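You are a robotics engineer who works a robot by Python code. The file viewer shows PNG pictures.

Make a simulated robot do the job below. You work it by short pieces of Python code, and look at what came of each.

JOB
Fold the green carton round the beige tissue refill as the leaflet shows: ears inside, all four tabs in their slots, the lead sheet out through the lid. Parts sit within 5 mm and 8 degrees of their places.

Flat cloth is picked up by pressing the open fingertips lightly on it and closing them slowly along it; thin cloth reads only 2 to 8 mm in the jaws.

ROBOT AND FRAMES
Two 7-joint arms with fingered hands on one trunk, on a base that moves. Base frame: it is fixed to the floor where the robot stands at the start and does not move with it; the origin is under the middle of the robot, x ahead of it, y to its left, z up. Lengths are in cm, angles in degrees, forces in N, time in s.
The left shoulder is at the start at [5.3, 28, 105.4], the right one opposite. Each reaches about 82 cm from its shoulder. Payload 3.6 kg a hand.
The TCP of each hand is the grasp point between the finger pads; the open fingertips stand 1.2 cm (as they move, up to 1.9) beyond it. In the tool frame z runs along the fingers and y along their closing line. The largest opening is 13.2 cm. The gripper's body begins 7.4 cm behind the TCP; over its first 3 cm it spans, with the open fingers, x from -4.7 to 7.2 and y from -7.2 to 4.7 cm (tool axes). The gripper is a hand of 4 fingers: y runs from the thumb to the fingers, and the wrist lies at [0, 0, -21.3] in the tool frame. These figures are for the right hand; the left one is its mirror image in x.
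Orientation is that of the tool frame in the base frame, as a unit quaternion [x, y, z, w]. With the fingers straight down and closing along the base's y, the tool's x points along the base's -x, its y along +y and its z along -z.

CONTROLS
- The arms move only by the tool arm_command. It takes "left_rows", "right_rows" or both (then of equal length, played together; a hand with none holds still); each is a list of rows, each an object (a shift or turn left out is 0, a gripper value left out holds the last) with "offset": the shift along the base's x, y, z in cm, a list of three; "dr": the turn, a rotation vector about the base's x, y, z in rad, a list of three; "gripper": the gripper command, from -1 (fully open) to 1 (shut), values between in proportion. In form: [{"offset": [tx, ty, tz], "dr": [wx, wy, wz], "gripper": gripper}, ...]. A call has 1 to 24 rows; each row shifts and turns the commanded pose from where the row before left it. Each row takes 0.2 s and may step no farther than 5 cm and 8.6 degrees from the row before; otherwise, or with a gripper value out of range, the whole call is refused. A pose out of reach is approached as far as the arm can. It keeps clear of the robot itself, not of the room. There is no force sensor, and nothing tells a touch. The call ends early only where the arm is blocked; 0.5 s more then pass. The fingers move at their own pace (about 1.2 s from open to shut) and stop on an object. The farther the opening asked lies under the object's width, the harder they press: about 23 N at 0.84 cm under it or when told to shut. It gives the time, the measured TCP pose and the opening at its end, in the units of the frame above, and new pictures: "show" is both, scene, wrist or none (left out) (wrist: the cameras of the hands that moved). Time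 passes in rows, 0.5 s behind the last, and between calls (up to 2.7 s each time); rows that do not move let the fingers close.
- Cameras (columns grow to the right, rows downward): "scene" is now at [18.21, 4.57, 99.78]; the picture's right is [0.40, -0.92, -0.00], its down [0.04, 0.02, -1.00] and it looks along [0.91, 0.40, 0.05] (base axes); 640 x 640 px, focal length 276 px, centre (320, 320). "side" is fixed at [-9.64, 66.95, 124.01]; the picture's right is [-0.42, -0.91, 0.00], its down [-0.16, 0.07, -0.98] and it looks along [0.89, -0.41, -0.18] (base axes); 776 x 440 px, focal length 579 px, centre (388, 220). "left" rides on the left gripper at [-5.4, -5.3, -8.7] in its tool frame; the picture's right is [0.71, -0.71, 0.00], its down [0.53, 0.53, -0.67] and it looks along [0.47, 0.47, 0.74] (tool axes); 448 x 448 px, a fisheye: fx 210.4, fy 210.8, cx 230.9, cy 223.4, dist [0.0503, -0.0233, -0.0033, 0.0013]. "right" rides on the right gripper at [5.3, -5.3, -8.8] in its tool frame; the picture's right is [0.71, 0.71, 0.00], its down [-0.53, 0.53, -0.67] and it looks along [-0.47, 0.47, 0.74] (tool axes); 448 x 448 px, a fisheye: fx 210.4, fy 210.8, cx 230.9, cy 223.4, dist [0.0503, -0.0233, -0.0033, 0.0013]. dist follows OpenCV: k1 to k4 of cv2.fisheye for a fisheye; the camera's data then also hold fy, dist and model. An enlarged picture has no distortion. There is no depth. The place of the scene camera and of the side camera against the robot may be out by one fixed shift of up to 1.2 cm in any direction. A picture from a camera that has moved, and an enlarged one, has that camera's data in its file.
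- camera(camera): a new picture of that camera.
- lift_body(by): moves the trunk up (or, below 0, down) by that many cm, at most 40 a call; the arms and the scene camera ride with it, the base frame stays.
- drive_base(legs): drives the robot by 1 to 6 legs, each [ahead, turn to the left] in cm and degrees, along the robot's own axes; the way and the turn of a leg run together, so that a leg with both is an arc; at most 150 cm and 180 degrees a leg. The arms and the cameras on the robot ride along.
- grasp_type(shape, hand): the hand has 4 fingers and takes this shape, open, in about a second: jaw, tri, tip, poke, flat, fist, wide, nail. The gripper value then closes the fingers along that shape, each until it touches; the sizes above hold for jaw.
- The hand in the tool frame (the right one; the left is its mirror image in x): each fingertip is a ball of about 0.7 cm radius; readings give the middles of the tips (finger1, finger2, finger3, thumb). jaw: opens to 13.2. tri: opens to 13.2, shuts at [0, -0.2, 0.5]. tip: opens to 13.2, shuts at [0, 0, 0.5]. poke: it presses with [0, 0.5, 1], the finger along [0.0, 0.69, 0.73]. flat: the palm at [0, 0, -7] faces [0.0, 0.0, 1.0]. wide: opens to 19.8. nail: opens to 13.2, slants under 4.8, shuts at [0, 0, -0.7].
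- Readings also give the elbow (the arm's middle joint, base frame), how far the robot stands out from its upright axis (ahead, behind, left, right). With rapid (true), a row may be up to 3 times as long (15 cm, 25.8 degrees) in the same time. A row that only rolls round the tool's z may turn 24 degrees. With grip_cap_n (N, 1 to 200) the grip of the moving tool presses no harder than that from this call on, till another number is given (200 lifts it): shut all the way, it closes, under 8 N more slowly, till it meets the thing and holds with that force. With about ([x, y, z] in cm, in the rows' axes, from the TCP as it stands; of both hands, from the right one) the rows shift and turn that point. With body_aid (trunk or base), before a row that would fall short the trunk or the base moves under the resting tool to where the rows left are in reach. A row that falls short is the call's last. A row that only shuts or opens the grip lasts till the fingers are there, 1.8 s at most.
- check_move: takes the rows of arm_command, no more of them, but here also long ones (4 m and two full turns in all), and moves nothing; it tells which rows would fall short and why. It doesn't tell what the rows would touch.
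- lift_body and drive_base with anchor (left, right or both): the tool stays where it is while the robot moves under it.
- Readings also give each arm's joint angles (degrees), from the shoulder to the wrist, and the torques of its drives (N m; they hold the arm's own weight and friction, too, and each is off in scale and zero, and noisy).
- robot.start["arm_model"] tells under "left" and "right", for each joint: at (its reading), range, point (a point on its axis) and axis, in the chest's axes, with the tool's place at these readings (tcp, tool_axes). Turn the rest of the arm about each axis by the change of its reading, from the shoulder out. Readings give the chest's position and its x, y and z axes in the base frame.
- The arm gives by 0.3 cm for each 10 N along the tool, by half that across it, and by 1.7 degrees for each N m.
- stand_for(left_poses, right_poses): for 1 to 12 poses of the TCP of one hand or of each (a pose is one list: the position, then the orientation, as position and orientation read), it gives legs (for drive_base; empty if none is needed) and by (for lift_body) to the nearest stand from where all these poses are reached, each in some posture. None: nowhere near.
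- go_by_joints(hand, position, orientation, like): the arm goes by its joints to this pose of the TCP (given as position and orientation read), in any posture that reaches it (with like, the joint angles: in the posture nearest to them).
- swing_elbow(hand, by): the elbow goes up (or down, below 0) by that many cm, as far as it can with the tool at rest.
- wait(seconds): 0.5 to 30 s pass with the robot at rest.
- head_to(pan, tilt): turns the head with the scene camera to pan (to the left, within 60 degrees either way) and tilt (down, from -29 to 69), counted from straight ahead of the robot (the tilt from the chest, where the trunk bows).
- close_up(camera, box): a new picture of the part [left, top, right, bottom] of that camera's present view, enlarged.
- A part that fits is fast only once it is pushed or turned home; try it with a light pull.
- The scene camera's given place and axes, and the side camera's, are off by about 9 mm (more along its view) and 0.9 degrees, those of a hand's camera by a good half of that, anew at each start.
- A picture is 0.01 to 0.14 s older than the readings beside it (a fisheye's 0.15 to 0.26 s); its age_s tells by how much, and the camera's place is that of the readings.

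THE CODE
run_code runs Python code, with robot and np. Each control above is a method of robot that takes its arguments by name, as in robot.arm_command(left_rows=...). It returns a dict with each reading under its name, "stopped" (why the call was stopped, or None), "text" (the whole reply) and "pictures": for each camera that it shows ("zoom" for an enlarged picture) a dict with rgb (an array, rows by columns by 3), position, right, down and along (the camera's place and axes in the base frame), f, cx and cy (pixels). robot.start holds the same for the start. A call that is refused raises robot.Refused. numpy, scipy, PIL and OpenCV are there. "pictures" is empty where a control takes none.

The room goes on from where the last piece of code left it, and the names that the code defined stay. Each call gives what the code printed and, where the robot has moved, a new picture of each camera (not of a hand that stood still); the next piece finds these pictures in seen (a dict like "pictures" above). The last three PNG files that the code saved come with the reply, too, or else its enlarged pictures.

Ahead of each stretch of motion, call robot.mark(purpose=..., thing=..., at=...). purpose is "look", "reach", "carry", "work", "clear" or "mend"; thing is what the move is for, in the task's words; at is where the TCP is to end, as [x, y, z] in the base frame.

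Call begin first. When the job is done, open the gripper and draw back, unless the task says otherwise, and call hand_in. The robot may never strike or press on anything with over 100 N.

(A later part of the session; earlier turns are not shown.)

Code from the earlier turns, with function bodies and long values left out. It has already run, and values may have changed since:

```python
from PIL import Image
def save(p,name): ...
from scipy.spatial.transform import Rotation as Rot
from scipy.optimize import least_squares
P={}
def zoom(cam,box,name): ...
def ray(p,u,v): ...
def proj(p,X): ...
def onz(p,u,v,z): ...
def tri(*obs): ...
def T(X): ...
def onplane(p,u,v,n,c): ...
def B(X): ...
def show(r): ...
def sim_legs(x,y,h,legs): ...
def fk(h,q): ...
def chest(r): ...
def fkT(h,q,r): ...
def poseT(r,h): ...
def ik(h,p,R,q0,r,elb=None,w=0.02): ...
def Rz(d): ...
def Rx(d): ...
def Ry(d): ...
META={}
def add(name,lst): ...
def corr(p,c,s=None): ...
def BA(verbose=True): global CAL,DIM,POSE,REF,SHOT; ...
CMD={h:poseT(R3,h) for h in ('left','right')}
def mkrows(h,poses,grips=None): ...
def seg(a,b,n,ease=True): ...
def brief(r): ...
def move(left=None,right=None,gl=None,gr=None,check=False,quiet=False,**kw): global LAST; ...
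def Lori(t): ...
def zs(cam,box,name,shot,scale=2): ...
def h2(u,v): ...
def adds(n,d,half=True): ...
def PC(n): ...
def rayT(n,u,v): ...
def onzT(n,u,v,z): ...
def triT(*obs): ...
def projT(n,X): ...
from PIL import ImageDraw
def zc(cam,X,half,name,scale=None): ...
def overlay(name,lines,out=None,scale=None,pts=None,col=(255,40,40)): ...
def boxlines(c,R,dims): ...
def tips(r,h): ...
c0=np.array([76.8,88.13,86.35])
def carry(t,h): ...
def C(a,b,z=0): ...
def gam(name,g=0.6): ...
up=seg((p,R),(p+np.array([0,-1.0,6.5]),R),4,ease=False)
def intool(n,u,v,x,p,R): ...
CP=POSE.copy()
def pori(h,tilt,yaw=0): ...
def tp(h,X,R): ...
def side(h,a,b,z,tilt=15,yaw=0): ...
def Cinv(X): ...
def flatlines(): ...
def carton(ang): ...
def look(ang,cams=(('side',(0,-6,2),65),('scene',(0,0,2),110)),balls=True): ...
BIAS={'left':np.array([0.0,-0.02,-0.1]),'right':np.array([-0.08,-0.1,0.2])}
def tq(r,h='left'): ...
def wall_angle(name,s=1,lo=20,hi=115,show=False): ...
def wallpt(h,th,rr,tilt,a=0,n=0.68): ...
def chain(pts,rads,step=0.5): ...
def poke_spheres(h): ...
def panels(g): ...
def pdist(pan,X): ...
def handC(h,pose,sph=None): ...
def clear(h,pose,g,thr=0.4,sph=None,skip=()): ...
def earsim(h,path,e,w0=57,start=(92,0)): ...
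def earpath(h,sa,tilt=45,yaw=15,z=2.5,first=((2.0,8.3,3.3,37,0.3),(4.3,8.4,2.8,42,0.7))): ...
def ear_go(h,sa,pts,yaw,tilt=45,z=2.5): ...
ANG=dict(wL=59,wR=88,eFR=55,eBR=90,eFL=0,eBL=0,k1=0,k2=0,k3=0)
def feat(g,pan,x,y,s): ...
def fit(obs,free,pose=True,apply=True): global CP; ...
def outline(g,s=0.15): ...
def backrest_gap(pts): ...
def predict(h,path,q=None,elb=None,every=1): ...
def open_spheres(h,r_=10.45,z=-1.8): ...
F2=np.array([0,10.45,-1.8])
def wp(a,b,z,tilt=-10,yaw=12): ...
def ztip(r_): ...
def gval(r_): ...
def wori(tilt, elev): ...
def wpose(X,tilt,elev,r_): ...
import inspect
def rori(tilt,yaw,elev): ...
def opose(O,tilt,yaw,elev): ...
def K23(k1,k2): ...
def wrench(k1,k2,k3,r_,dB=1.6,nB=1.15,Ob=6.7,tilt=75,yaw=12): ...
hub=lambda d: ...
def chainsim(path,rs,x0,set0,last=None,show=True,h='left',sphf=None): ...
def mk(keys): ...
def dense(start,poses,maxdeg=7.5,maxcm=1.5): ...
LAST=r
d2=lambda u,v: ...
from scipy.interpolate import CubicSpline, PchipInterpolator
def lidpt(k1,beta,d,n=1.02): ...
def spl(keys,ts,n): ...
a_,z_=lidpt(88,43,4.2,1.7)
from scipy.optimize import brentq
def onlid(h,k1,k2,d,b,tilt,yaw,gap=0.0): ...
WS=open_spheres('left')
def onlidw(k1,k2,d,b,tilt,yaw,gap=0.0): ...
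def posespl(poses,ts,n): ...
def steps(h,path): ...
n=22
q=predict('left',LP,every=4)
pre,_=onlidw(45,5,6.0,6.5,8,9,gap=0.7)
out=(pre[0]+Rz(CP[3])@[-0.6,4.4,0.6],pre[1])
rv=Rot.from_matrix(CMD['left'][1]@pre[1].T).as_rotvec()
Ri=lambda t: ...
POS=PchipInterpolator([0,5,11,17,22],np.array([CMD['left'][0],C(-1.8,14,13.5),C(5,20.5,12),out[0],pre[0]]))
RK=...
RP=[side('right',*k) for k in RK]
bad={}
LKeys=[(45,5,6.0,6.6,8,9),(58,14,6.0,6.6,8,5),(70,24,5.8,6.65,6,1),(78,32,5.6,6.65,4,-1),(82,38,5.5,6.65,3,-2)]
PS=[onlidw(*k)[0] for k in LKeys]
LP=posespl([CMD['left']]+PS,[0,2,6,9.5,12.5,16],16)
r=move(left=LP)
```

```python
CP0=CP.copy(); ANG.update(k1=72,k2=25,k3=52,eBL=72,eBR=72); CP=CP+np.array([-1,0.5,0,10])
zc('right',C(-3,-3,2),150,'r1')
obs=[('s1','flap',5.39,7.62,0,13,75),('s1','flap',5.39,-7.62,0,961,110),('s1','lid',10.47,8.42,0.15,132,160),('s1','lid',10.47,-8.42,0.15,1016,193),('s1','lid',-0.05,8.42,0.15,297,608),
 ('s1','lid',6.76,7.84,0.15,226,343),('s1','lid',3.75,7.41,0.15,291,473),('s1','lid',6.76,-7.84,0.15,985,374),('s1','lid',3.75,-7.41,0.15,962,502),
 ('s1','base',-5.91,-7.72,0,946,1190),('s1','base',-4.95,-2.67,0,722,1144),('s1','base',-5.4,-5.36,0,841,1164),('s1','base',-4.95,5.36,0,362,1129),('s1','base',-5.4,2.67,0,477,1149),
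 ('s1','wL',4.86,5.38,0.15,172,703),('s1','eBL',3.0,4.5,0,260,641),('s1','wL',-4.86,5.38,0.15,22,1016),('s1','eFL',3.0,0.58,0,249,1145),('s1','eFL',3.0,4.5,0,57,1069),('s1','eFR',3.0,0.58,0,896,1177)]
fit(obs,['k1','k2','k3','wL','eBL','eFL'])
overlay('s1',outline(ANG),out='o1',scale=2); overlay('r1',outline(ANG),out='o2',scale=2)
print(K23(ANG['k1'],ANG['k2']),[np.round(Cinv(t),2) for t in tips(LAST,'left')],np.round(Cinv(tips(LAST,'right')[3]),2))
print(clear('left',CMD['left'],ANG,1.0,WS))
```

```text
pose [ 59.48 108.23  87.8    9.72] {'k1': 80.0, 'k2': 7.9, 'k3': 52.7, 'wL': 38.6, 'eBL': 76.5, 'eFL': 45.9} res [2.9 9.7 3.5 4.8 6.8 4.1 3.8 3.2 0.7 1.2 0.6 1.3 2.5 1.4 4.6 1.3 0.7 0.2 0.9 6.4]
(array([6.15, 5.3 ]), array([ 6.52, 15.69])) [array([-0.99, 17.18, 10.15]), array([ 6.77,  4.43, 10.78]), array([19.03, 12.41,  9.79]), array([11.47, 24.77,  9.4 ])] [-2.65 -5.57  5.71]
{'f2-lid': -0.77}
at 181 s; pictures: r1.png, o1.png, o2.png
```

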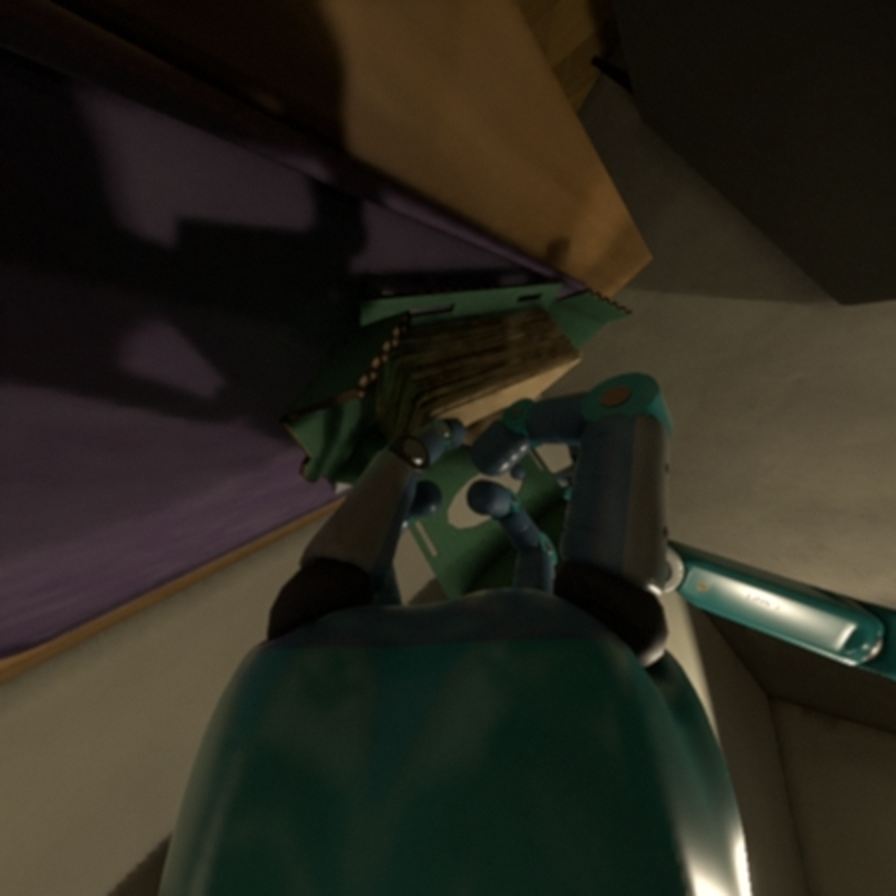

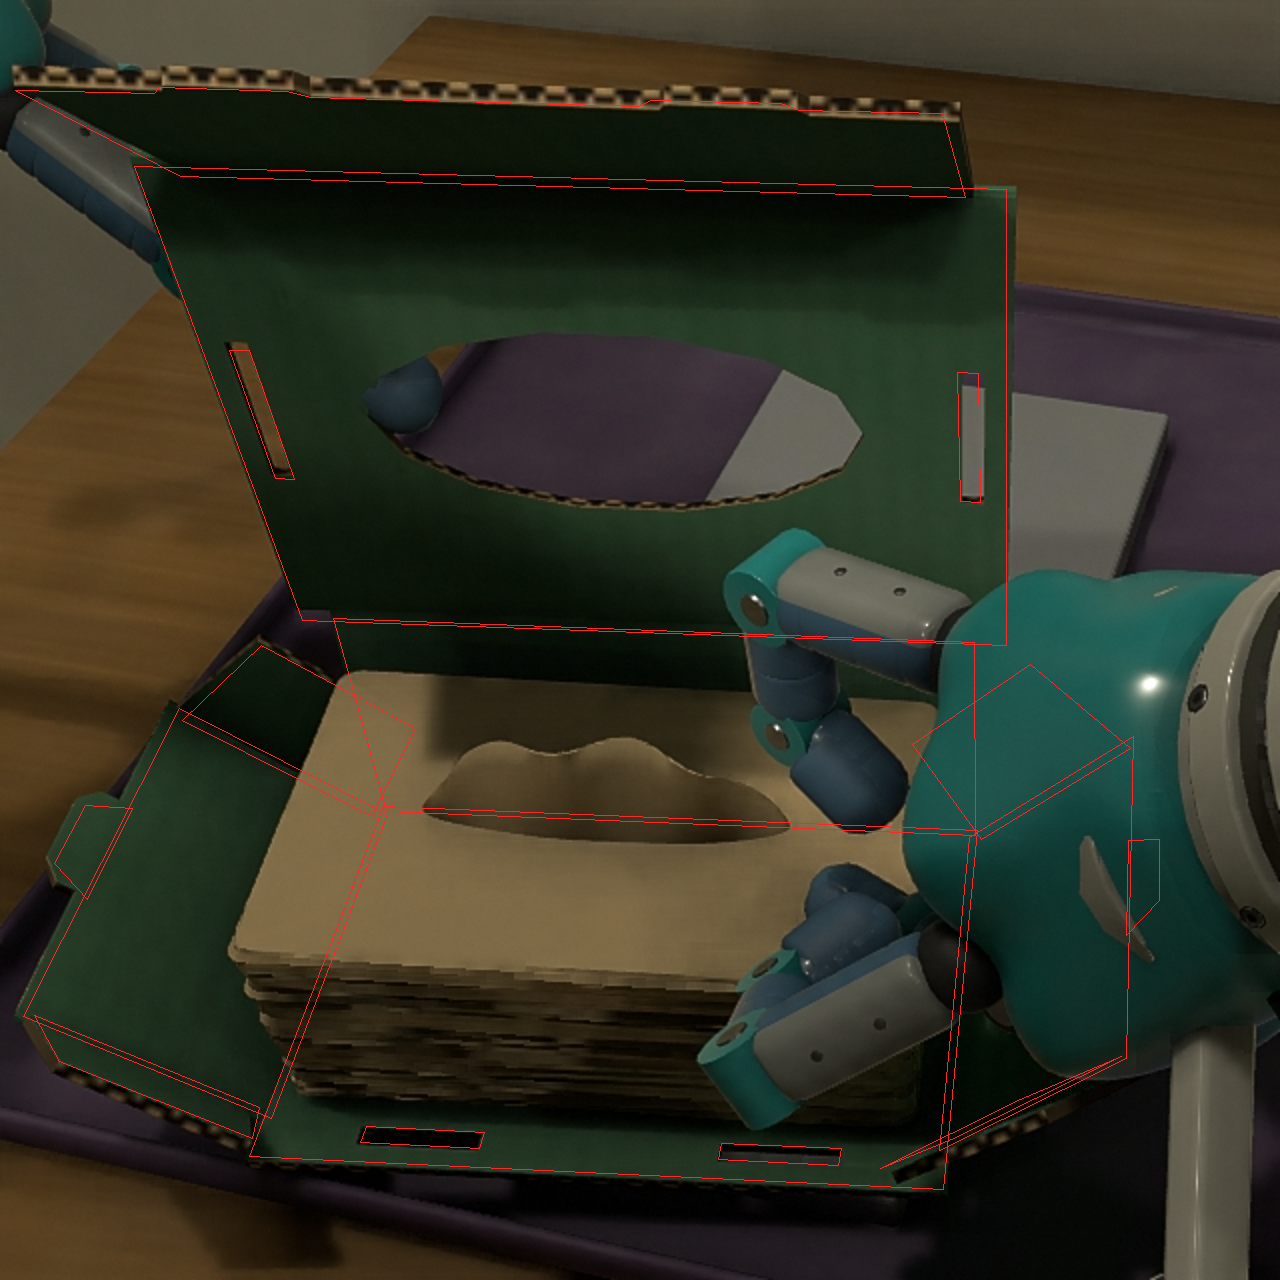

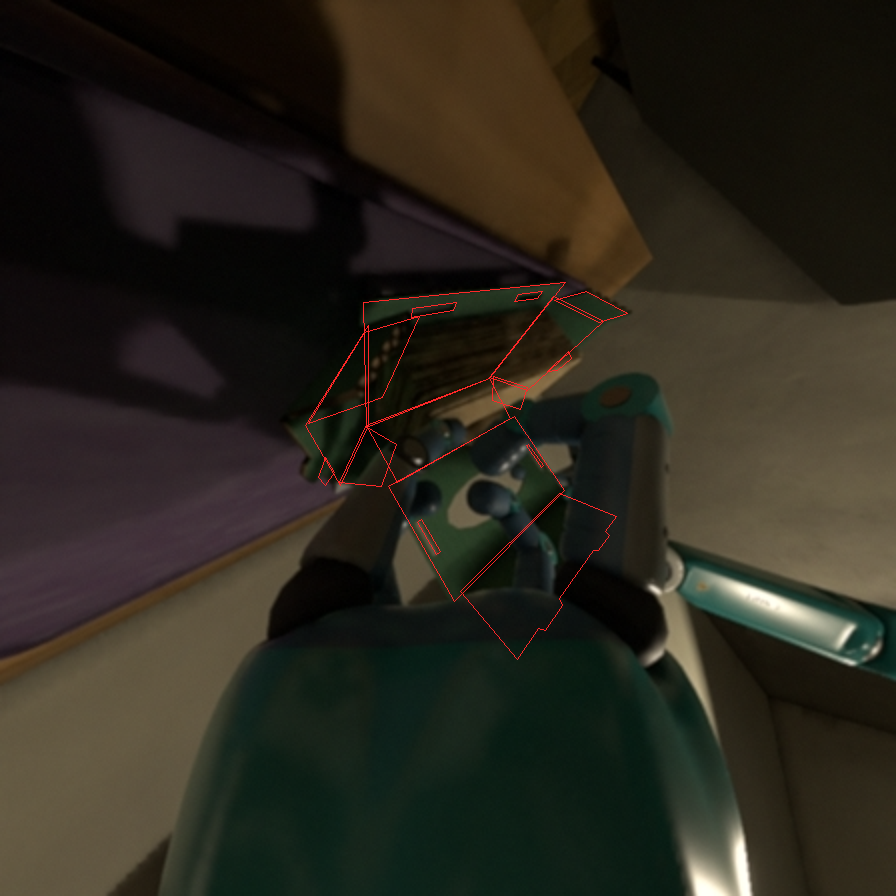

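```python
def fit6(obs,free):
    pcs={n:PC(n) for n in {o[0] for o in obs}}
    def f(x):
        g=dict(ANG); g.update(zip(free,x[6:])); R=Rz(CP[3]+x[3])@Ry(x[4])@Rx(x[5]); e=[]
        for n,pan,a,b,s,u,v in obs:
            X=CP[:3]+x[:3]+R@feat(g,pan,a,b,s); uv=(u,v) if META[n][0]=='side' else h2(u,v)
            e.append(proj(pcs[n],B(X))-uv)
        return np.r_[np.concatenate(e),x[:6]*0.05]
    s=least_squares(f,np.r_[np.zeros(6),[ANG[k] for k in free]],loss='soft_l1',f_scale=2)
    print('shift',s.x[:3].round(2),'yaw,pitch,roll',s.x[3:6].round(2),dict(zip(free,s.x[6:].round(1))),'res',np.hypot(*s.fun[:-6].reshape(-1,2).T).round(1)); return s.x
obs2=obs+[('r1','base',-5.91,-7.72,0,361,305),('r1','base',-5.91,7.72,0,565,283),('r1','eFL',3.0,4.5,0,632,312),('r1','wR',-4.86,5.38,0,283,420)]
x=fit6(obs2,['k1','k2','k3','wL','eBL','eFL','wR'])
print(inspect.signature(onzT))
for uv in ((1166,414),(1125,555),(1014,393)):
    print(onzT('s1',*h2(*uv),CP[2]-0.28))
zc('side',C(2,-4,3),60,'d1'); gam('d1'); Image.fromarray(P['d1']['rgb']).save('d1.png')
zc('left',C(5,7,3),90,'l1')
```

```text
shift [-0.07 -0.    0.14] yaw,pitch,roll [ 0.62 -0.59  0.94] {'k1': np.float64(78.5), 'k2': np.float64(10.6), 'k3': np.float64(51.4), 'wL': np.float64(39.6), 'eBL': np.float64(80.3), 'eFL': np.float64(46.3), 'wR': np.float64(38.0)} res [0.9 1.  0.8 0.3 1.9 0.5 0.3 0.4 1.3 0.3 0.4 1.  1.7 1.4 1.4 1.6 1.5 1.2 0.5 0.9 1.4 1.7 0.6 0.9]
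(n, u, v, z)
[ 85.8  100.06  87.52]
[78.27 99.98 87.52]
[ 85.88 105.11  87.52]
at 181 s; pictures: d1.png, l1.png
```

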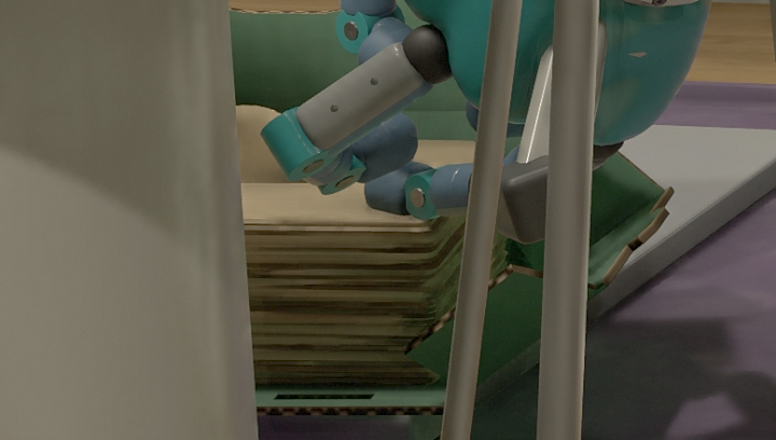

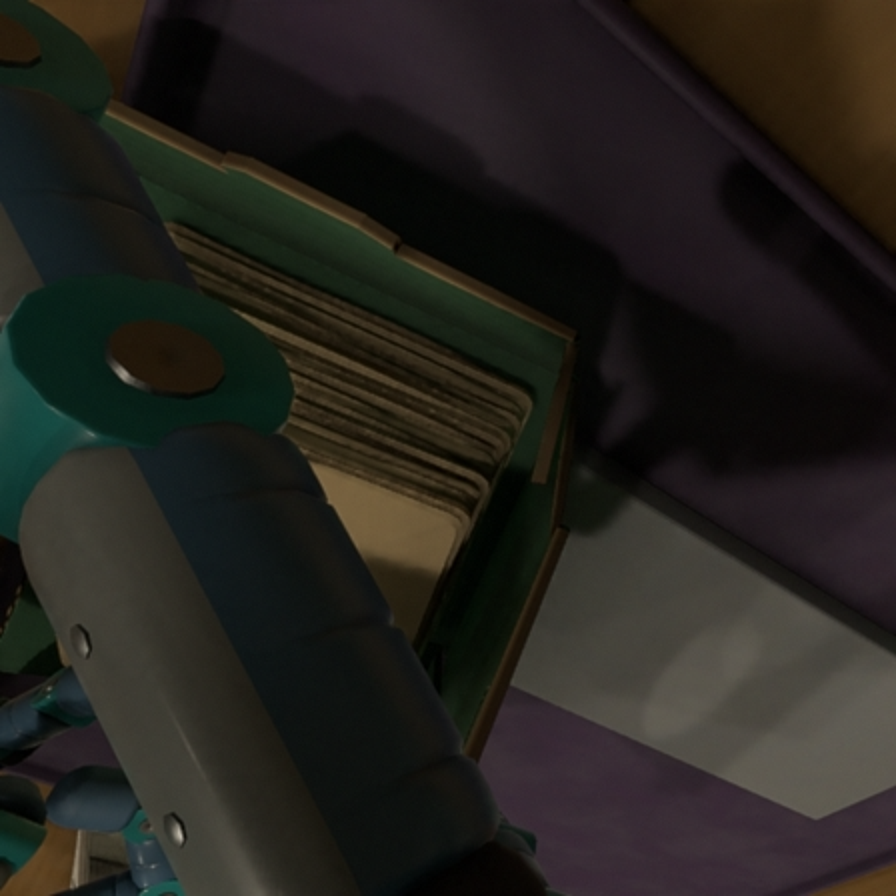

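```python
for uv in ((620,478),(890,655),(820,818),(515,688)):
    print('block',onzT('l1',*h2(*uv),CP[2]-0.28))
CP=np.array([59.42,108.23,87.8,10.3]); ANG.update(k1=78.5,k2=10.6,k3=52,wL=39.6,wR=38,eBL=80,eBR=80)
CPn=CP.copy(); CPt=np.array([61.5,107.0,87.8,0.0]); REST=dict(ANG); REST.update(k1=45,k2=5,eBL=50,eBR=50)
# left: back along the hole's arc, then up behind the front strip
R0=CMD['left'][1]
def wpR(a,b,z,R): return (C(a,b,z)-R@F2-BIAS['left'],R)
CP=CPt; pre,n_=onlidw(45,5,9.0,1.8,0,4,gap=1.0); print(n_,Cinv(pre[0]+pre[1]@F2),clear('left',pre,REST,1.6,WS))
for k in [(45,5,9,1.8,0,4),(58,12,9,1.8,0,0),(70,20,9,1.8,0,-4),(76,32,9,1.8,0,-6),(74,52,9,1.8,0,-6),(74,72,8.8,1.8,0,-6),(76,90,8.6,1.8,0,-6)]:
    ps,n_=onlidw(*k); g=dict(ANG); g.update(k1=k[0],k2=k[1]); print(k,round(n_,2),Cinv(ps[0]+ps[1]@F2).round(1),clear('left',ps,g,1.2,WS))
CP=CPn
LP=posespl([CMD['left'],wpR(9.6,4.5,9.7,R0),wpR(12.6,4.4,7.5,R0),wpR(15.6,3.0,6.8,pre[1]),pre],[0,3,6,9,13],13)
for i in (7,8,9,10,11,12): print(i,clear('left',LP[i],REST,1.2,WS))
q=predict('left',LP,every=4)
# right: off the refill, down in front of the lip, push along +u
Rr=pori('right',46,-62)
def rp(X): return tp('right',X,Rr)
c0=C(-5.91,5.0,0.0); print(c0)
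cur=CMD['right']; up=(cur[0]+[-0.3,0,2.0],cur[1])
RP=posespl([cur,cur,up,tp('right',C(-7.0,0,6.5),pori('right',47,-52)),rp(c0+[-2.2,-0.6,2.5]),rp(c0+[-1.5,0,0.05])],[0,5,7,11,15,18],18)
print(steps('left',LP),steps('right',RP))
for i in range(6,18): print(i,clear('right',RP[i],REST,0.9))
predict('right',RP,every=4)
print(robot.check_move(left_rows=mkrows('left',LP+[LP[-1]]*5),right_rows=mkrows('right',RP))['text'])
```

```text
block [ 65.73 113.72  87.52]
block [ 78.19 112.78  87.52]
block [85.65 99.81 87.52]
block [ 68.64 100.01  87.52]
Traceback (most recent call last):
  File "code94", line 9, in <module>
    CP=CPt; pre,n_=onlidw(45,5,9.0,1.8,0,4,gap=1.0); print(n_,Cinv(pre[0]+pre[1]@F2),clear('left',pre,REST,1.6,WS))
                   ~~~~~~^^^^^^^^^^^^^^^^^^^^^^^^^^
  File "code89", line 11, in onlidw
    n_=brentq(f,0.2,6); return pose(n_),n_
ValueError: f(a) and f(b) must have different signs
at 181 s; pictures: none, as the robot has not moved
```

```python
def onlidw(k1,k2,d,b,tilt,yaw,gap=0.0):
    ps=panels({'k1':k1,'k2':k2,'k3':52}); S,N=WS; m=(N=='f2')
    def pose(n_):
        a,z=lidpt(k1,180-k1-k2,d,n_); return wp(a,b,z,tilt,yaw)
    def f(n_):
        X,rad,_=handC('left',pose(n_),(S[m],N[m])); return min((pdist(ps[k],X)-rad).min() for k in('lid','flap'))-gap
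    n_=7.0
    while f(n_)>0: n_-=0.2
    n_=brentq(f,n_,n_+0.2); return pose(n_),n_
CP=CPt; pre,n_=onlidw(45,5,9.0,1.8,0,0,gap=1.0); print(n_,Cinv(pre[0]+pre[1]@F2),clear('left',pre,REST,1.6,WS))
for k in [(45,5,9,1.8,0,0),(58,12,9,1.8,0,-4),(70,20,9,1.8,0,-8),(76,32,9,1.8,0,-8),(74,52,9,1.8,0,-8),(74,72,8.8,1.8,0,-6),(76,90,8.6,1.8,0,-6)]:
    ps,n_=onlidw(*k); g=dict(ANG); g.update(k1=k[0],k2=k[1]); print(k,round(n_,2),Cinv(ps[0]+ps[1]@F2).round(1),clear('left',ps,g,1.2,WS))
CP=CPn
LP=posespl([CMD['left'],wpR(9.6,4.5,9.7,R0),wpR(12.6,4.4,7.5,R0),wpR(15.6,3.0,6.8,pre[1]),pre],[0,3,6,9,13],13)
for i in (7,8,9,10,11,12): print(i,clear('left',LP[i],REST,1.2,WS))
q=predict('left',LP,every=4)
Rr=pori('right',46,-62)
def rp(X): return tp('right',X,Rr)
c0=C(-5.91,5.0,0.0); print(c0)
cur=CMD['right']; up=(cur[0]+[-0.3,0,2.0],cur[1])
RP=posespl([cur,cur,up,tp('right',C(-7.0,0,6.5),pori('right',47,-52)),rp(c0+[-2.2,-0.6,2.5]),rp(c0+[-1.5,0,0.05])],[0,5,7,11,15,18],18)
print(steps('left',LP),steps('right',RP))
for i in range(6,18): print(i,clear('right',RP[i],REST,0.9))
predict('right',RP,every=4)
print(robot.check_move(left_rows=mkrows('left',LP+[LP[-1]]*5),right_rows=mkrows('right',RP))['text'])
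```

```text
3.6678110067444742 [17.71  1.85  8.34] {'f2-lid': 1.0, 'f2-flap': 1.01, 'palm-flap': 1.27}
(45, 5, 9, 1.8, 0, 0) 2.34 [16.7  1.8  9.2] {'f2-lid': -0.0, 'f2-flap': 0.01, 'palm-flap': 0.95}
(58, 12, 9, 1.8, 0, -4) 1.35 [12.5  1.8 12.6] {'f2-lid': -0.0, 'f2-flap': 0.05}
(70, 20, 9, 1.8, 0, -8) 1.01 [ 8.1  1.8 14.1] {'f2-lid': 0.0, 'f2-flap': 0.32}
(76, 32, 9, 1.8, 0, -8) 0.94 [ 4.7  1.8 14.1] {'f2-lid': -0.0, 'f2-flap': 0.55}
(74, 52, 9, 1.8, 0, -8) 0.88 [ 2.2  1.8 13. ] {'f2-lid': -0.0, 'f2-flap': 0.7}
(74, 72, 8.8, 1.8, 0, -6) 0.82 [-0.1  1.8 10.8] {'f2-lid': -0.0, 'f2-flap': 0.89}
(76, 90, 8.6, 1.8, 0, -6) 0.79 [-1.6  1.8  8.1] {'f2-lid': 0.0, 'f2-flap': 1.11}
7 {'f2-lid': -0.75, 'f2-flap': 0.06}
8 {'f2-lid': -0.14, 'f2-flap': 0.03}
9 {'f2-lid': 0.75, 'f2-flap': 0.78}
10 {}
11 {}
12 {'fx--lid': -0.2, 'fx--flap': -0.04}
0 [  87.   49. -125.   82.  -67.   40.  121.] elbow [ 49.43 135.31 138.07] err 0.0 gap 20.3
4 [  80.   44. -119.   66.  -62.   45.  110.] elbow [ 50.33 133.45 133.9 ] err 0.0 gap 19.5
8 [  78.   35. -118.   50.  -59.   51.  109.] elbow [ 51.5  129.74 131.21] err 0.0 gap 18.8
12 [  73.   15. -110.   11.  -57.   66.   96.] elbow [ 51.68 119.55 125.61] err 0.24 gap 17.1
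[ 52.71 112.09  87.8 ]
[2.4 2.2] [2.3 6. ]
6 {}
7 {}
8 {}
9 {}
10 {}
11 {}
12 {}
13 {}
14 {}
15 {}
16 {'thumb-tray': 1.22}
17 {'thumb-tray': 0.46}
0 [ 32.  14. -64.  91.  29. -43.   7.] elbow [ 40.54  60.72 109.52] err 0.0 gap 39.5
4 [ 32.  14. -64.  91.  29. -43.   7.] elbow [ 40.54  60.72 109.52] err 0.0 gap 39.5
8 [ 26.   9. -62.  97.  14. -53.  17.] elbow [ 37.25  63.11 107.38] err 0.0 gap 34.6
12 [ 15.  -9. -65.  85. -16. -59.  36.] elbow [ 30.22  71.78 105.78] err 0.0 gap 23.0
16 [ 14. -15. -66.  70. -24. -53.  45.] elbow [ 29.36  75.05 106.66] err 0.0 gap 19.9
17 [ 15. -16. -65.  68. -24. -51.  45.] elbow [ 29.63  75.32 106.83] err 0.0 gap 20.0
left hand would fall short: row 13 (row 13: the arm is stretched; short by 0.5 cm and 0.0 degrees; the last pose is in reach with the trunk moved by -5.0 cm; with body_aid the robot looks for a place from which the rows are in reach)
right hand would fall short: row 15, 16, 17, 18 (row 15: the arm would meet the robot's body; short by 0.6 cm and 0.0 degrees; the last pose is in reach with the trunk moved by -10.0 cm; with body_aid the robot looks for a place from which the rows are in reach)
left fingertips at the last pose, as now bent (base frame): [[119.2, 68.8, 96.2], [122.9, 54.5, 96.2], [137.0, 58.5, 96.0], [133.4, 72.6, 96.1]]
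right fingertips at the last pose, as now bent (base frame): [[97.8, 73.0, 90.0], [99.5, 71.3, 91.4], [98.4, 69.1, 90.0], [100.4, 71.4, 87.8]]
at 181 s; pictures: scene, side
```

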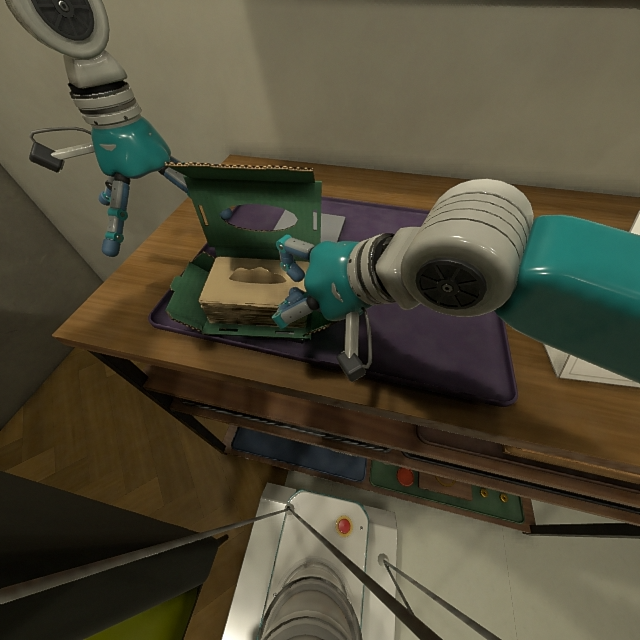

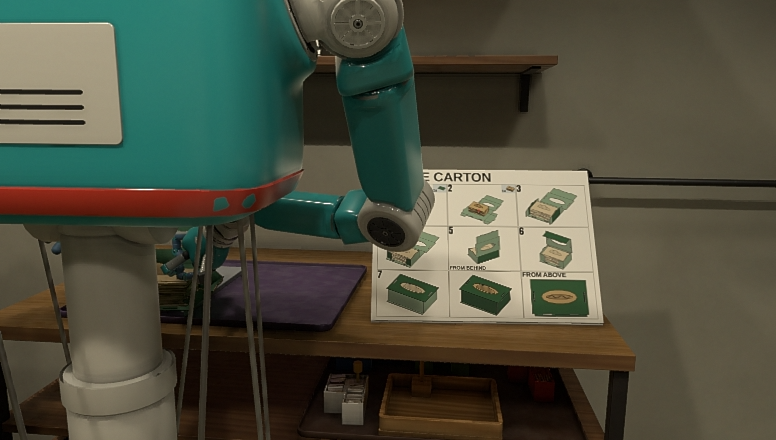

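```python
robot.mark(purpose='mend',thing='carton on its block',at=[float(x) for x in B(c0)])
r=robot.swing_elbow(hand='right',by=13); LAST=r; brief(r)
CP=CPn
pre,n_=onlidw(45,5,9.0,2.2,0,-2,gap=0.5); print(n_,Cinv(pre[0]+pre[1]@F2),clear('left',pre,REST,1.6,WS))
R0=CMD['left'][1]
LP=posespl([CMD['left'],wpR(9.6,4.5,9.7,R0),wpR(12.6,4.4,7.5,R0),wpR(15.8,3.6,6.6,pre[1]),pre],[0,3,6,9.5,13],13)
for i in (7,8,9,10,11,12): print(i,clear('left',LP[i],REST,1.2,WS))
q=predict('left',LP,every=6)
Rr=pori('right',42,-64)
RP=posespl([cur,cur,up,tp('right',C(-7.0,0,6.8),pori('right',44,-52)),rp(c0+[-2.2,-0.6,2.5]),rp(c0+[-1.5,0,0.1])],[0,5,7,11,15,18],18)
for i in range(6,18):
    c=clear('right',RP[i],REST,1.2)
    if c: print(i,c)
predict('right',RP,every=6)
print(robot.check_move(left_rows=mkrows('left',LP+[LP[-1]]*5),right_rows=mkrows('right',RP))['text'][:600])
```

```text
t 183.2 stopped None chest z 134.8
left [ 65.98 124.16  96.12] err [ 0.13 -0.15  0.1 ] [-0.28  0.23  0.19] w 19.67 elbow [ 49.21 135.35 139.05] j [88.2, 50.4, -125.8, 85.3, -68.0, 38.9, 122.7]
right [ 57.58 101.96  93.88] err [-0.07 -0.04  0.69] [ 0.29 -0.08  0.33] w 0.0 elbow [ 52.01  62.63 122.88] j [66.2, 19.2, -102.6, 92.3, 9.1, -28.3, 72.4]
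2.873814475637969 [17.11  2.24  8.85] {'f2-lid': 0.5, 'f2-flap': 0.52, 'palm-flap': 1.55}
7 {'f2-lid': -0.75, 'f2-flap': 0.5}
8 {'f2-lid': -0.46, 'f2-flap': 0.36}
9 {'f2-lid': -0.31, 'f2-flap': 0.24}
10 {'f2-lid': -0.16, 'f2-flap': -0.03}
11 {'f2-lid': 0.15, 'f2-flap': 0.18}
12 {'f2-lid': 0.5, 'f2-flap': 0.52}
0 [  87.   50. -125.   82.  -67.   40.  121.] elbow [ 49.43 135.28 138.09] err 0.0 gap 20.3
6 [  79.   41. -118.   59.  -60.   47.  110.] elbow [ 50.72 132.26 132.55] err 0.0 gap 19.2
12 [  81.   37. -120.   54.  -58.   51.  119.] elbow [ 51.73 129.88 133.16] err 0.0 gap 19.4
15 {'thumb-tray': 2.05}
16 {'thumb-tray': 1.25}
17 {'thumb-tray': 0.53}
0 [  66.   19. -103.   91.    9.  -28.   72.] elbow [ 51.9   62.8  122.52] err 0.0 gap 39.5
6 [  68.   20. -103.   95.   11.  -30.   73.] elbow [ 52.54  62.51 123.96] err 0.0 gap 39.3
12 [ 59.  -4. -98.  85.  11. -66.  85.] elbow [ 47.03  73.54 117.44] err 0.0 gap 22.5
17 [  53.  -13. -100.   67.    9.  -60.   87.] elbow [ 43.2   77.28 115.39] err 0.0 gap 19.5
right hand would fall short: row 15, 16, 17, 18 (row 15: the arm would meet the robot's body; short by 1.2 cm and 1.0 degrees; the last pose is in reach with the trunk moved by -10.0 cm; with body_aid the robot looks for a place from which the rows are in reach)
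left fingertips at the last pose, as now bent (base frame): [[116.5, 73.8, 96.7], [122.3, 60.2, 96.8], [135.7, 66.1, 96.5], [130.0, 79.6, 96.6]]
right fingertips at the last pose, as now bent (base frame): [[98.0, 73.1, 90.2], [99.7, 71.3, 91.6], [98.4, 69.2, 90.2], [100.3, 71.4, 87.8]]
at 183 s; pictures: scene, side
```

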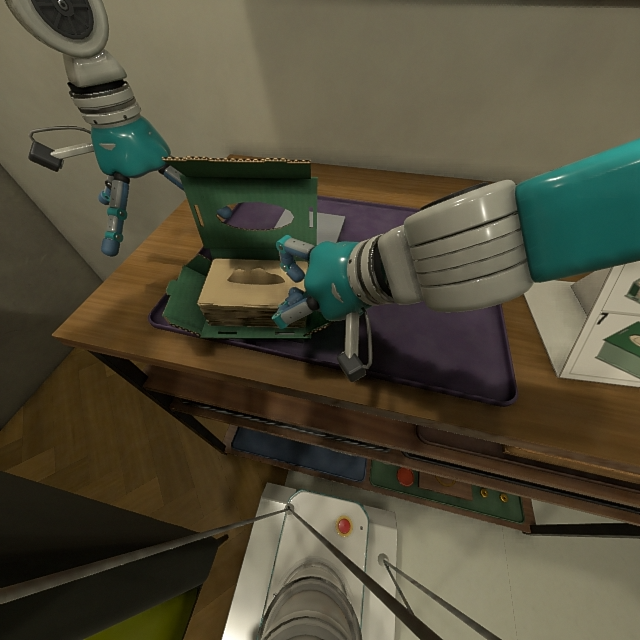

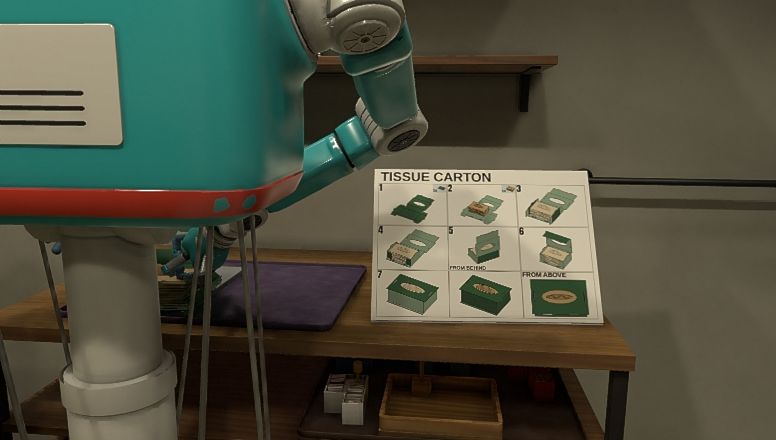

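```python
zc('scene',C(2,1,7),100,'s1',2)
overlay('s1',outline(ANG),out='o1',scale=2)
for b_ in (5.0,3.5):
  for tilt,yaw,roll in ((55,-45,0),(55,-45,-35),(55,-45,35),(60,-40,35),(60,-40,-35),(65,-55,0)):
    Rr=pori('right',tilt,yaw)@Rz(roll); c0=C(-5.91,b_,0.0); ps=rp(c0+[-0.9,0,0.1])
    t=robot.check_move(right_rows=mkrows('right',[tp('right',C(-7.0,0,6.8),pori('right',50,-40)),rp(c0+[-1.5,0,0.1])]))['text']
    print(b_,tilt,yaw,roll,clear('right',ps,REST,1.0),t[:70].split('\n')[0])
```

```text
5.0 55 -45 0 {'sx--refill': 0.21, 'cam-tray': 0.91, 'thumb-tray': 0.35} every row is in reach
5.0 55 -45 -35 {'sx--refill': -0.2, 'sx+-tray': 0.49, 'cam-tray': -0.81, 'thumb-tray': 0.49} every row is in reach
5.0 55 -45 35 {'sx--tray': 0.49, 'top-refill': 0.53, 'thumb-tray': 0.49} every row is in reach
5.0 60 -40 35 {'sx--tray': -0.01, 'top-refill': 0.59, 'thumb-tray': 0.4} every row is in reach
5.0 60 -40 -35 {'sx--refill': -0.35, 'sx+-tray': -0.01, 'cam-tray': -1.91, 'thumb-tray': 0.4} every row is in reach
5.0 65 -55 0 {'sx--tray': 1.8, 'sx+-tray': 1.8, 'cam-tray': -1.1, 'thumb-tray': 0.01} right hand would fall short: row 2 (row 2: the arm would meet the robo
3.5 55 -45 0 {'sx--refill': 0.21, 'cam-tray': 0.91, 'thumb-tray': 0.35} every row is in reach
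3.5 55 -45 -35 {'sx--refill': -0.2, 'sx+-tray': 0.49, 'cam-tray': -0.81, 'thumb-tray': 0.49} every row is in reach
3.5 55 -45 35 {'sx--tray': 0.49, 'top-refill': 0.53, 'thumb-tray': 0.49} every row is in reach
3.5 60 -40 35 {'sx--tray': -0.01, 'top-refill': 0.59, 'thumb-tray': 0.4} every row is in reach
3.5 60 -40 -35 {'sx--refill': -0.35, 'sx+-tray': -0.01, 'cam-tray': -1.91, 'thumb-tray': 0.4} every row is in reach
3.5 65 -55 0 {'sx--tray': 1.8, 'sx+-tray': 1.8, 'cam-tray': -1.1, 'thumb-tray': 0.01} every row is in reach
at 183 s; pictures: scene, side, s1.png, o1.png
```

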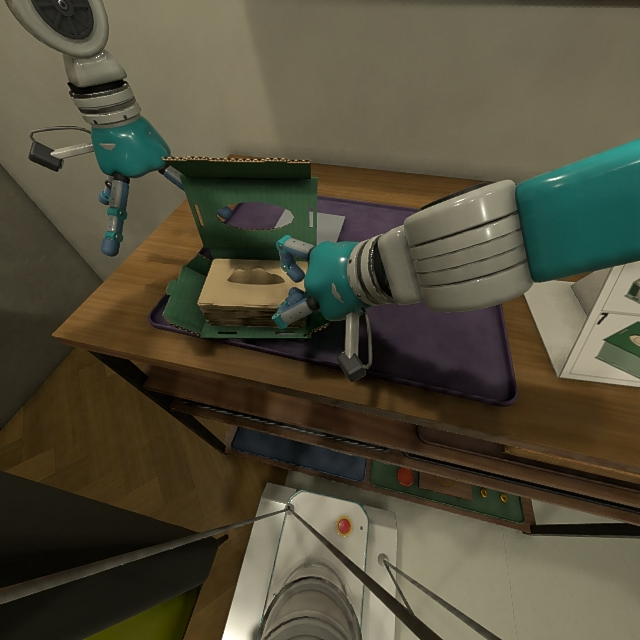

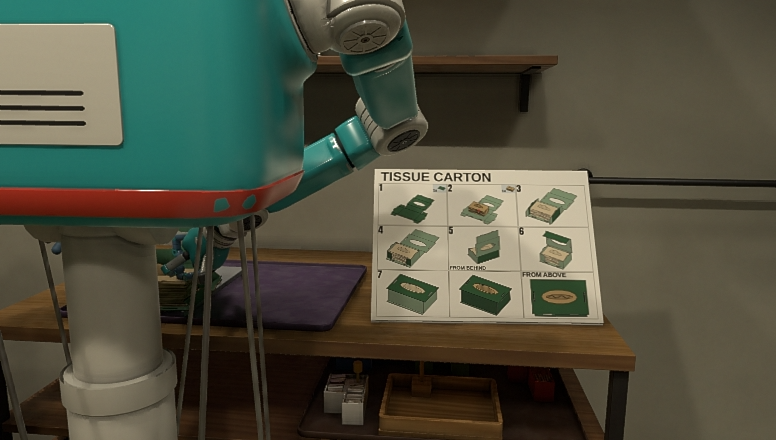

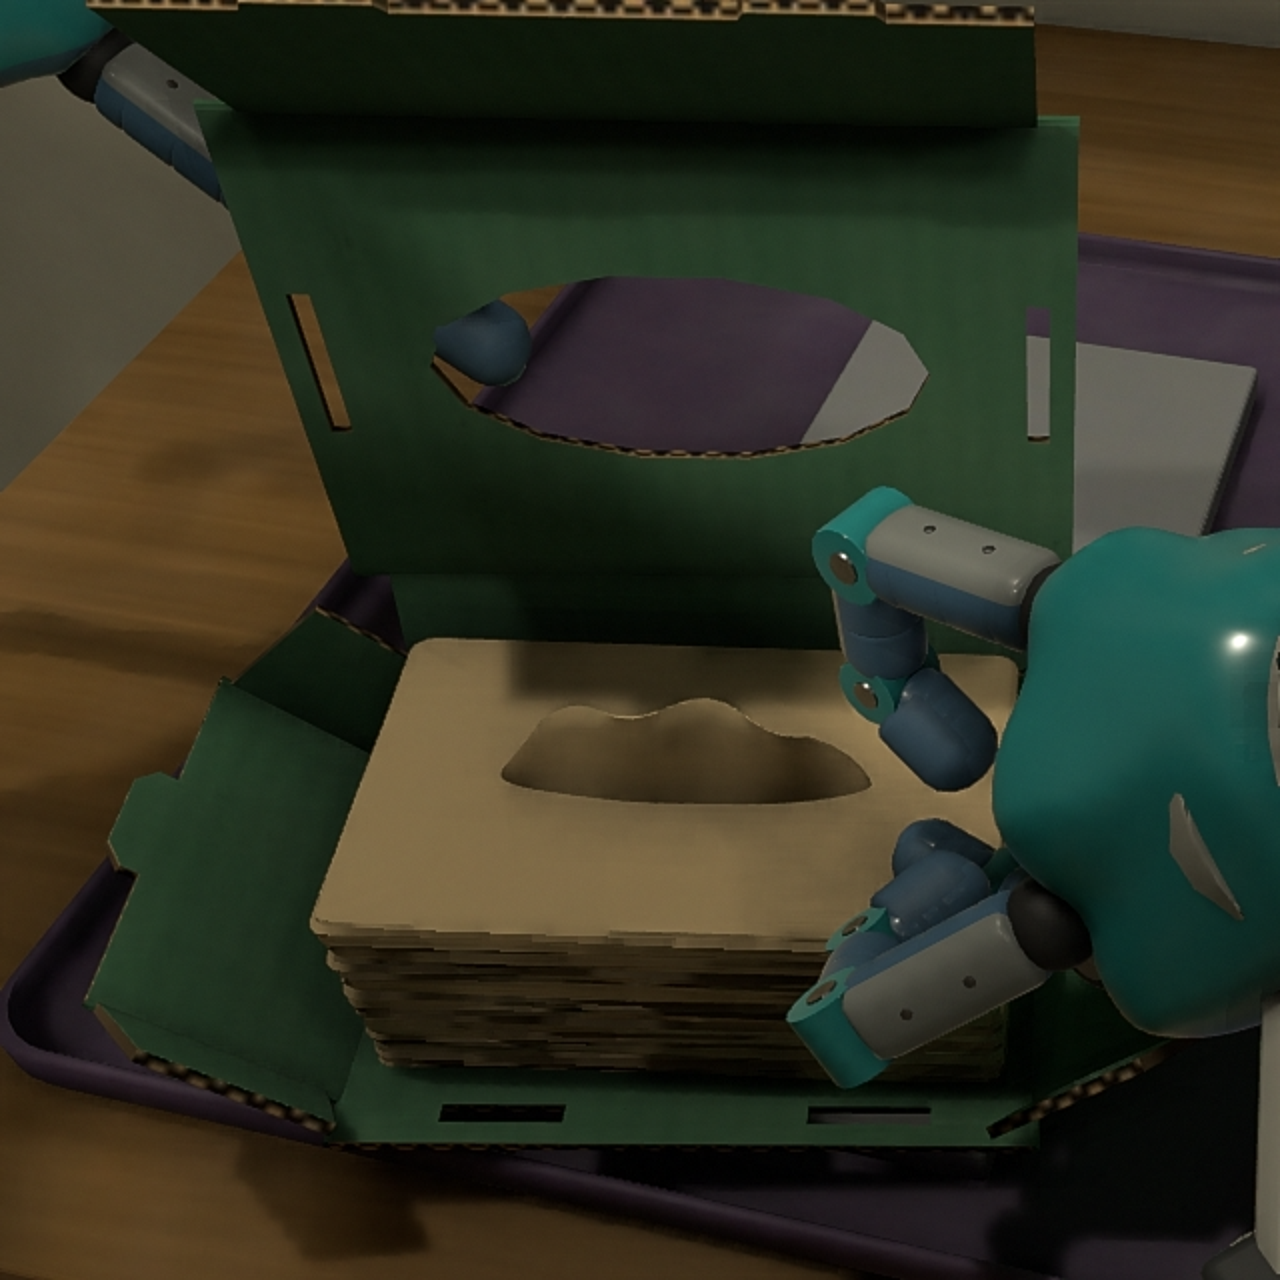

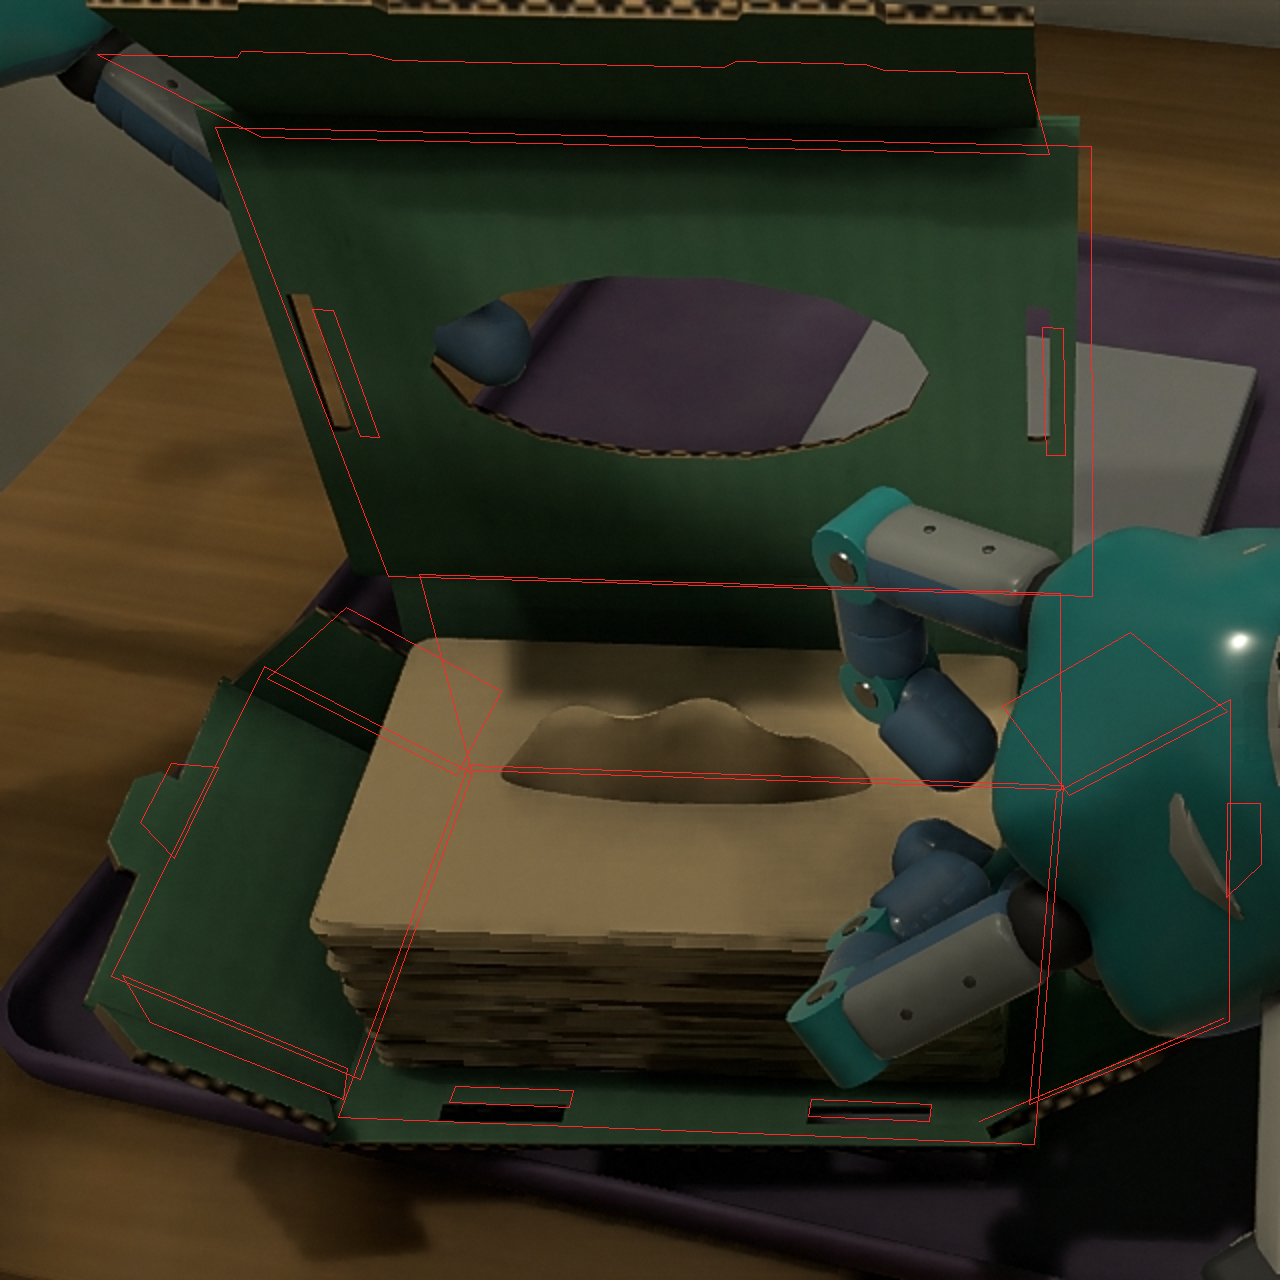

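```python
obs=[('s1','flap',5.39,-7.62,0,1034,16),('s1','lid',10.47,8.42,0.15,194,106),('s1','lid',10.47,-8.42,0.15,1080,122),('s1','lid',-0.05,8.42,0.15,353,572),
 ('s1','lid',6.76,7.84,0.15,286,295),('s1','lid',3.75,7.41,0.15,352,431),('s1','lid',6.76,-7.84,0.15,1050,310),('s1','lid',3.75,-7.41,0.15,1028,442),
 ('s1','base',-5.91,-7.72,0,1038,1146),('s1','base',-4.95,-2.67,0,810,1107),('s1','base',-5.4,-5.36,0,930,1124),('s1','base',-4.95,5.36,0,443,1104),('s1','base',-5.4,2.67,0,563,1122),
 ('s1','wL',4.86,5.38,0.15,221,680),('s1','eBL',3.0,4.5,0,318,608),('s1','wL',-4.86,5.38,0.15,90,1000),('s1','eFL',3.0,0.58,0,333,1129),('s1','eFL',3.0,4.5,0,135,1057),('s1','eFR',3.0,0.58,0,990,1134)]
x=fit6(obs,['k1','k2','k3','wL','eBL','eFL'])
CP=CP+np.array([x[0],x[1],0,x[3]]); CPn=CP.copy(); ANG.update(k1=x[6],k2=x[7]); print(CP,[np.round(Cinv(t),2) for t in tips(LAST,'left')])
pre,n_=onlidw(45,5,9.0,2.2,0,-3,gap=0.5)
LP=posespl([CMD['left'],wpR(10.0,4.2,9.5,R0),wpR(12.8,4.1,7.4,R0),wpR(16.0,3.4,6.5,pre[1]),pre],[0,3,6,9.5,13],13)
for i in (7,8,9,10,11,12): print(i,clear('left',LP[i],REST,1.2,WS))
q=predict('left',LP,every=6)
Rr=pori('right',52,-52)@Rz(15); c0=C(-5.91,5.2,0.0); print(c0)
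print(clear('right',rp(c0+[-0.9,-0.2,0.1]),REST,1.3))
RP=posespl([cur,cur,up,tp('right',C(-7.0,0,6.8),pori('right',50,-42)@Rz(7)),rp(c0+[-2.2,-0.8,2.5]),rp(c0+[-1.6,-0.25,0.12])],[0,5,7,11,15,18],18)
for i in range(6,18):
    c=clear('right',RP[i],REST,1.0)
    if c: print(i,c)
print(steps('left',LP),steps('right',RP))
print(robot.check_move(left_rows=mkrows('left',LP+[LP[-1]]*5),right_rows=mkrows('right',RP))['text'][:300])
```

```text
shift [-0.48  0.17  0.25] yaw,pitch,roll [ 3.15 -0.66  1.47] {'k1': np.float64(74.9), 'k2': np.float64(10.4), 'k3': np.float64(51.6), 'wL': np.float64(40.7), 'eBL': np.float64(75.6), 'eFL': np.float64(46.0)} res [0.4 0.3 0.7 2.8 0.7 0.7 0.7 0.9 0.6 0.3 0.5 0.3 0.2 2.7 1.3 1.6 0.7 0.4 1. ]
[ 58.94 108.4   87.8   13.45] [array([ 0.6 , 16.88, 10.17]), array([ 7.5 ,  3.77, 10.83]), array([20.43, 10.83,  9.87]), array([13.52, 23.65,  9.46])]
7 {'f2-lid': -0.72, 'f2-flap': 0.29}
8 {'f2-lid': -0.31, 'f2-flap': 0.3}
9 {'f2-lid': -0.14, 'f2-flap': 0.3}
10 {'f2-lid': 0.0, 'f2-flap': 0.09}
11 {'f2-lid': 0.24, 'f2-flap': 0.26}
12 {'f2-lid': 0.5, 'f2-flap': 0.52}
0 [  87.   50. -125.   83.  -67.   40.  120.] elbow [ 49.36 135.4  138.08] err 0.0 gap 20.3
6 [  79.   42. -119.   62.  -61.   46.  111.] elbow [ 50.46 132.95 132.94] err 0.0 gap 19.3
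12 [  82.   39. -121.   59.  -59.   48.  123.] elbow [ 51.35 131.17 134.16] err 0.0 gap 19.7
[ 51.99 112.08  87.8 ]
{'sx--tray': 1.65, 'top-refill': 1.24, 'thumb-tray': 0.44}
16 {'thumb-tray': 1.17}
17 {'sx--tray': 1.67, 'thumb-tray': 0.46}
[1.4 5.8] [2.3 5.4]
every row is in reach
left fingertips at the last pose, as now bent (base frame): [[115.8, 74.9, 96.8], [122.1, 61.6, 96.8], [135.3, 68.0, 96.5], [129.1, 81.2, 96.6]]
right fingertips at the last pose, as now bent (base frame): [[96.8, 72.5, 90.2], [98.4, 70.7, 91.3], [97.6, 68.8, 89.4], [99.5, 71.6
at 183 s; pictures: scene, side
```

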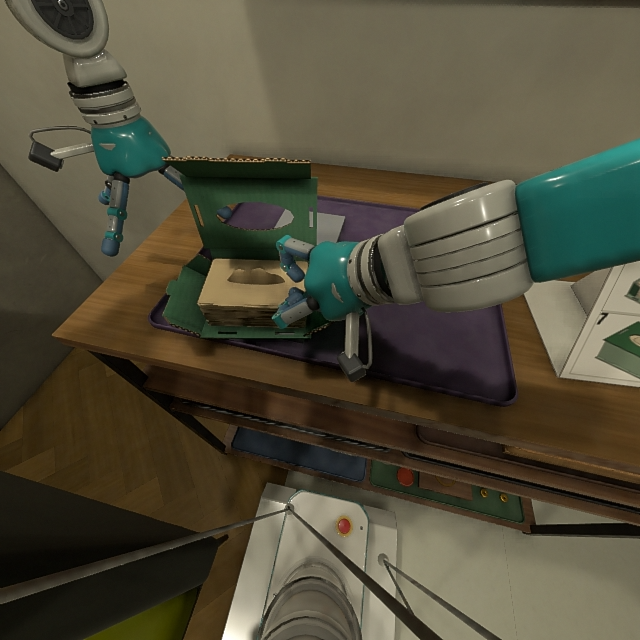

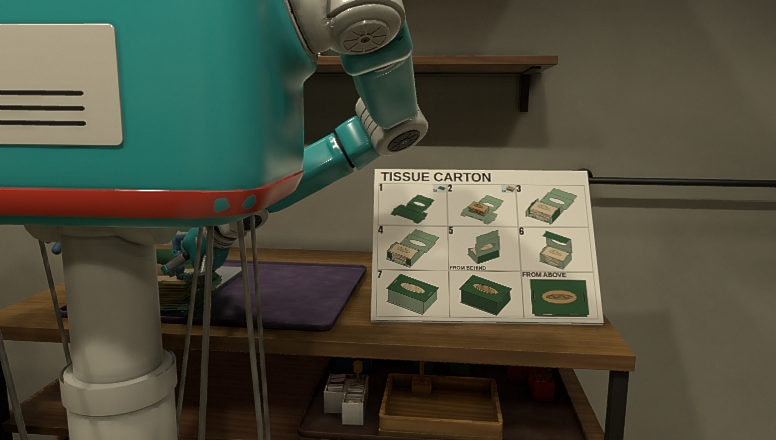

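```python
zc('scene',np.array([51,110,87]),60,'s2',2); gam('s2',0.55)
im=Image.fromarray(P['s2']['rgb']).resize((1280,1280),Image.BICUBIC); d=ImageDraw.Draw(im)
for u_,z_,col in ((49,87.0,(255,0,0)),(50,87.0,(0,255,0)),(51,87.0,(0,128,255))):
    uv=(projT('s2',np.array([[u_,100,z_],[u_,120,z_]]))+0.5)*2-0.5; d.line([tuple(x) for x in uv],fill=col)
im.save('o1.png')
zc('side',np.array([52,80,87]),60,'d2'); gam('d2',0.55)
im=Image.fromarray(P['d2']['rgb']); d=ImageDraw.Draw(im)
for u_,z_,col in ((49,87.0,(255,0,0)),(50,87.0,(0,255,0)),(51,87.0,(0,128,255))):
    uv=projT('d2',np.array([[u_,72,z_],[u_,100,z_]])); d.line([tuple(x) for x in uv],fill=col)
im.save('o2.png')
zc('right',np.array([51,108,87]),110,'r2'); gam('r2',0.5)
im=Image.fromarray(P['r2']['rgb']).resize((896,896),Image.BICUBIC); d=ImageDraw.Draw(im)
for u_,z_,col in ((49,87.0,(255,0,0)),(50,87.0,(0,255,0)),(51,87.0,(0,128,255))):
    uv=(projT('r2',np.array([[u_,100,z_],[u_,120,z_]]))+0.5)*2-0.5; d.line([tuple(x) for x in uv],fill=col)
im.save('o3.png')
```

```text
at 183 s; pictures: o2.png, r2.png, o3.png
```

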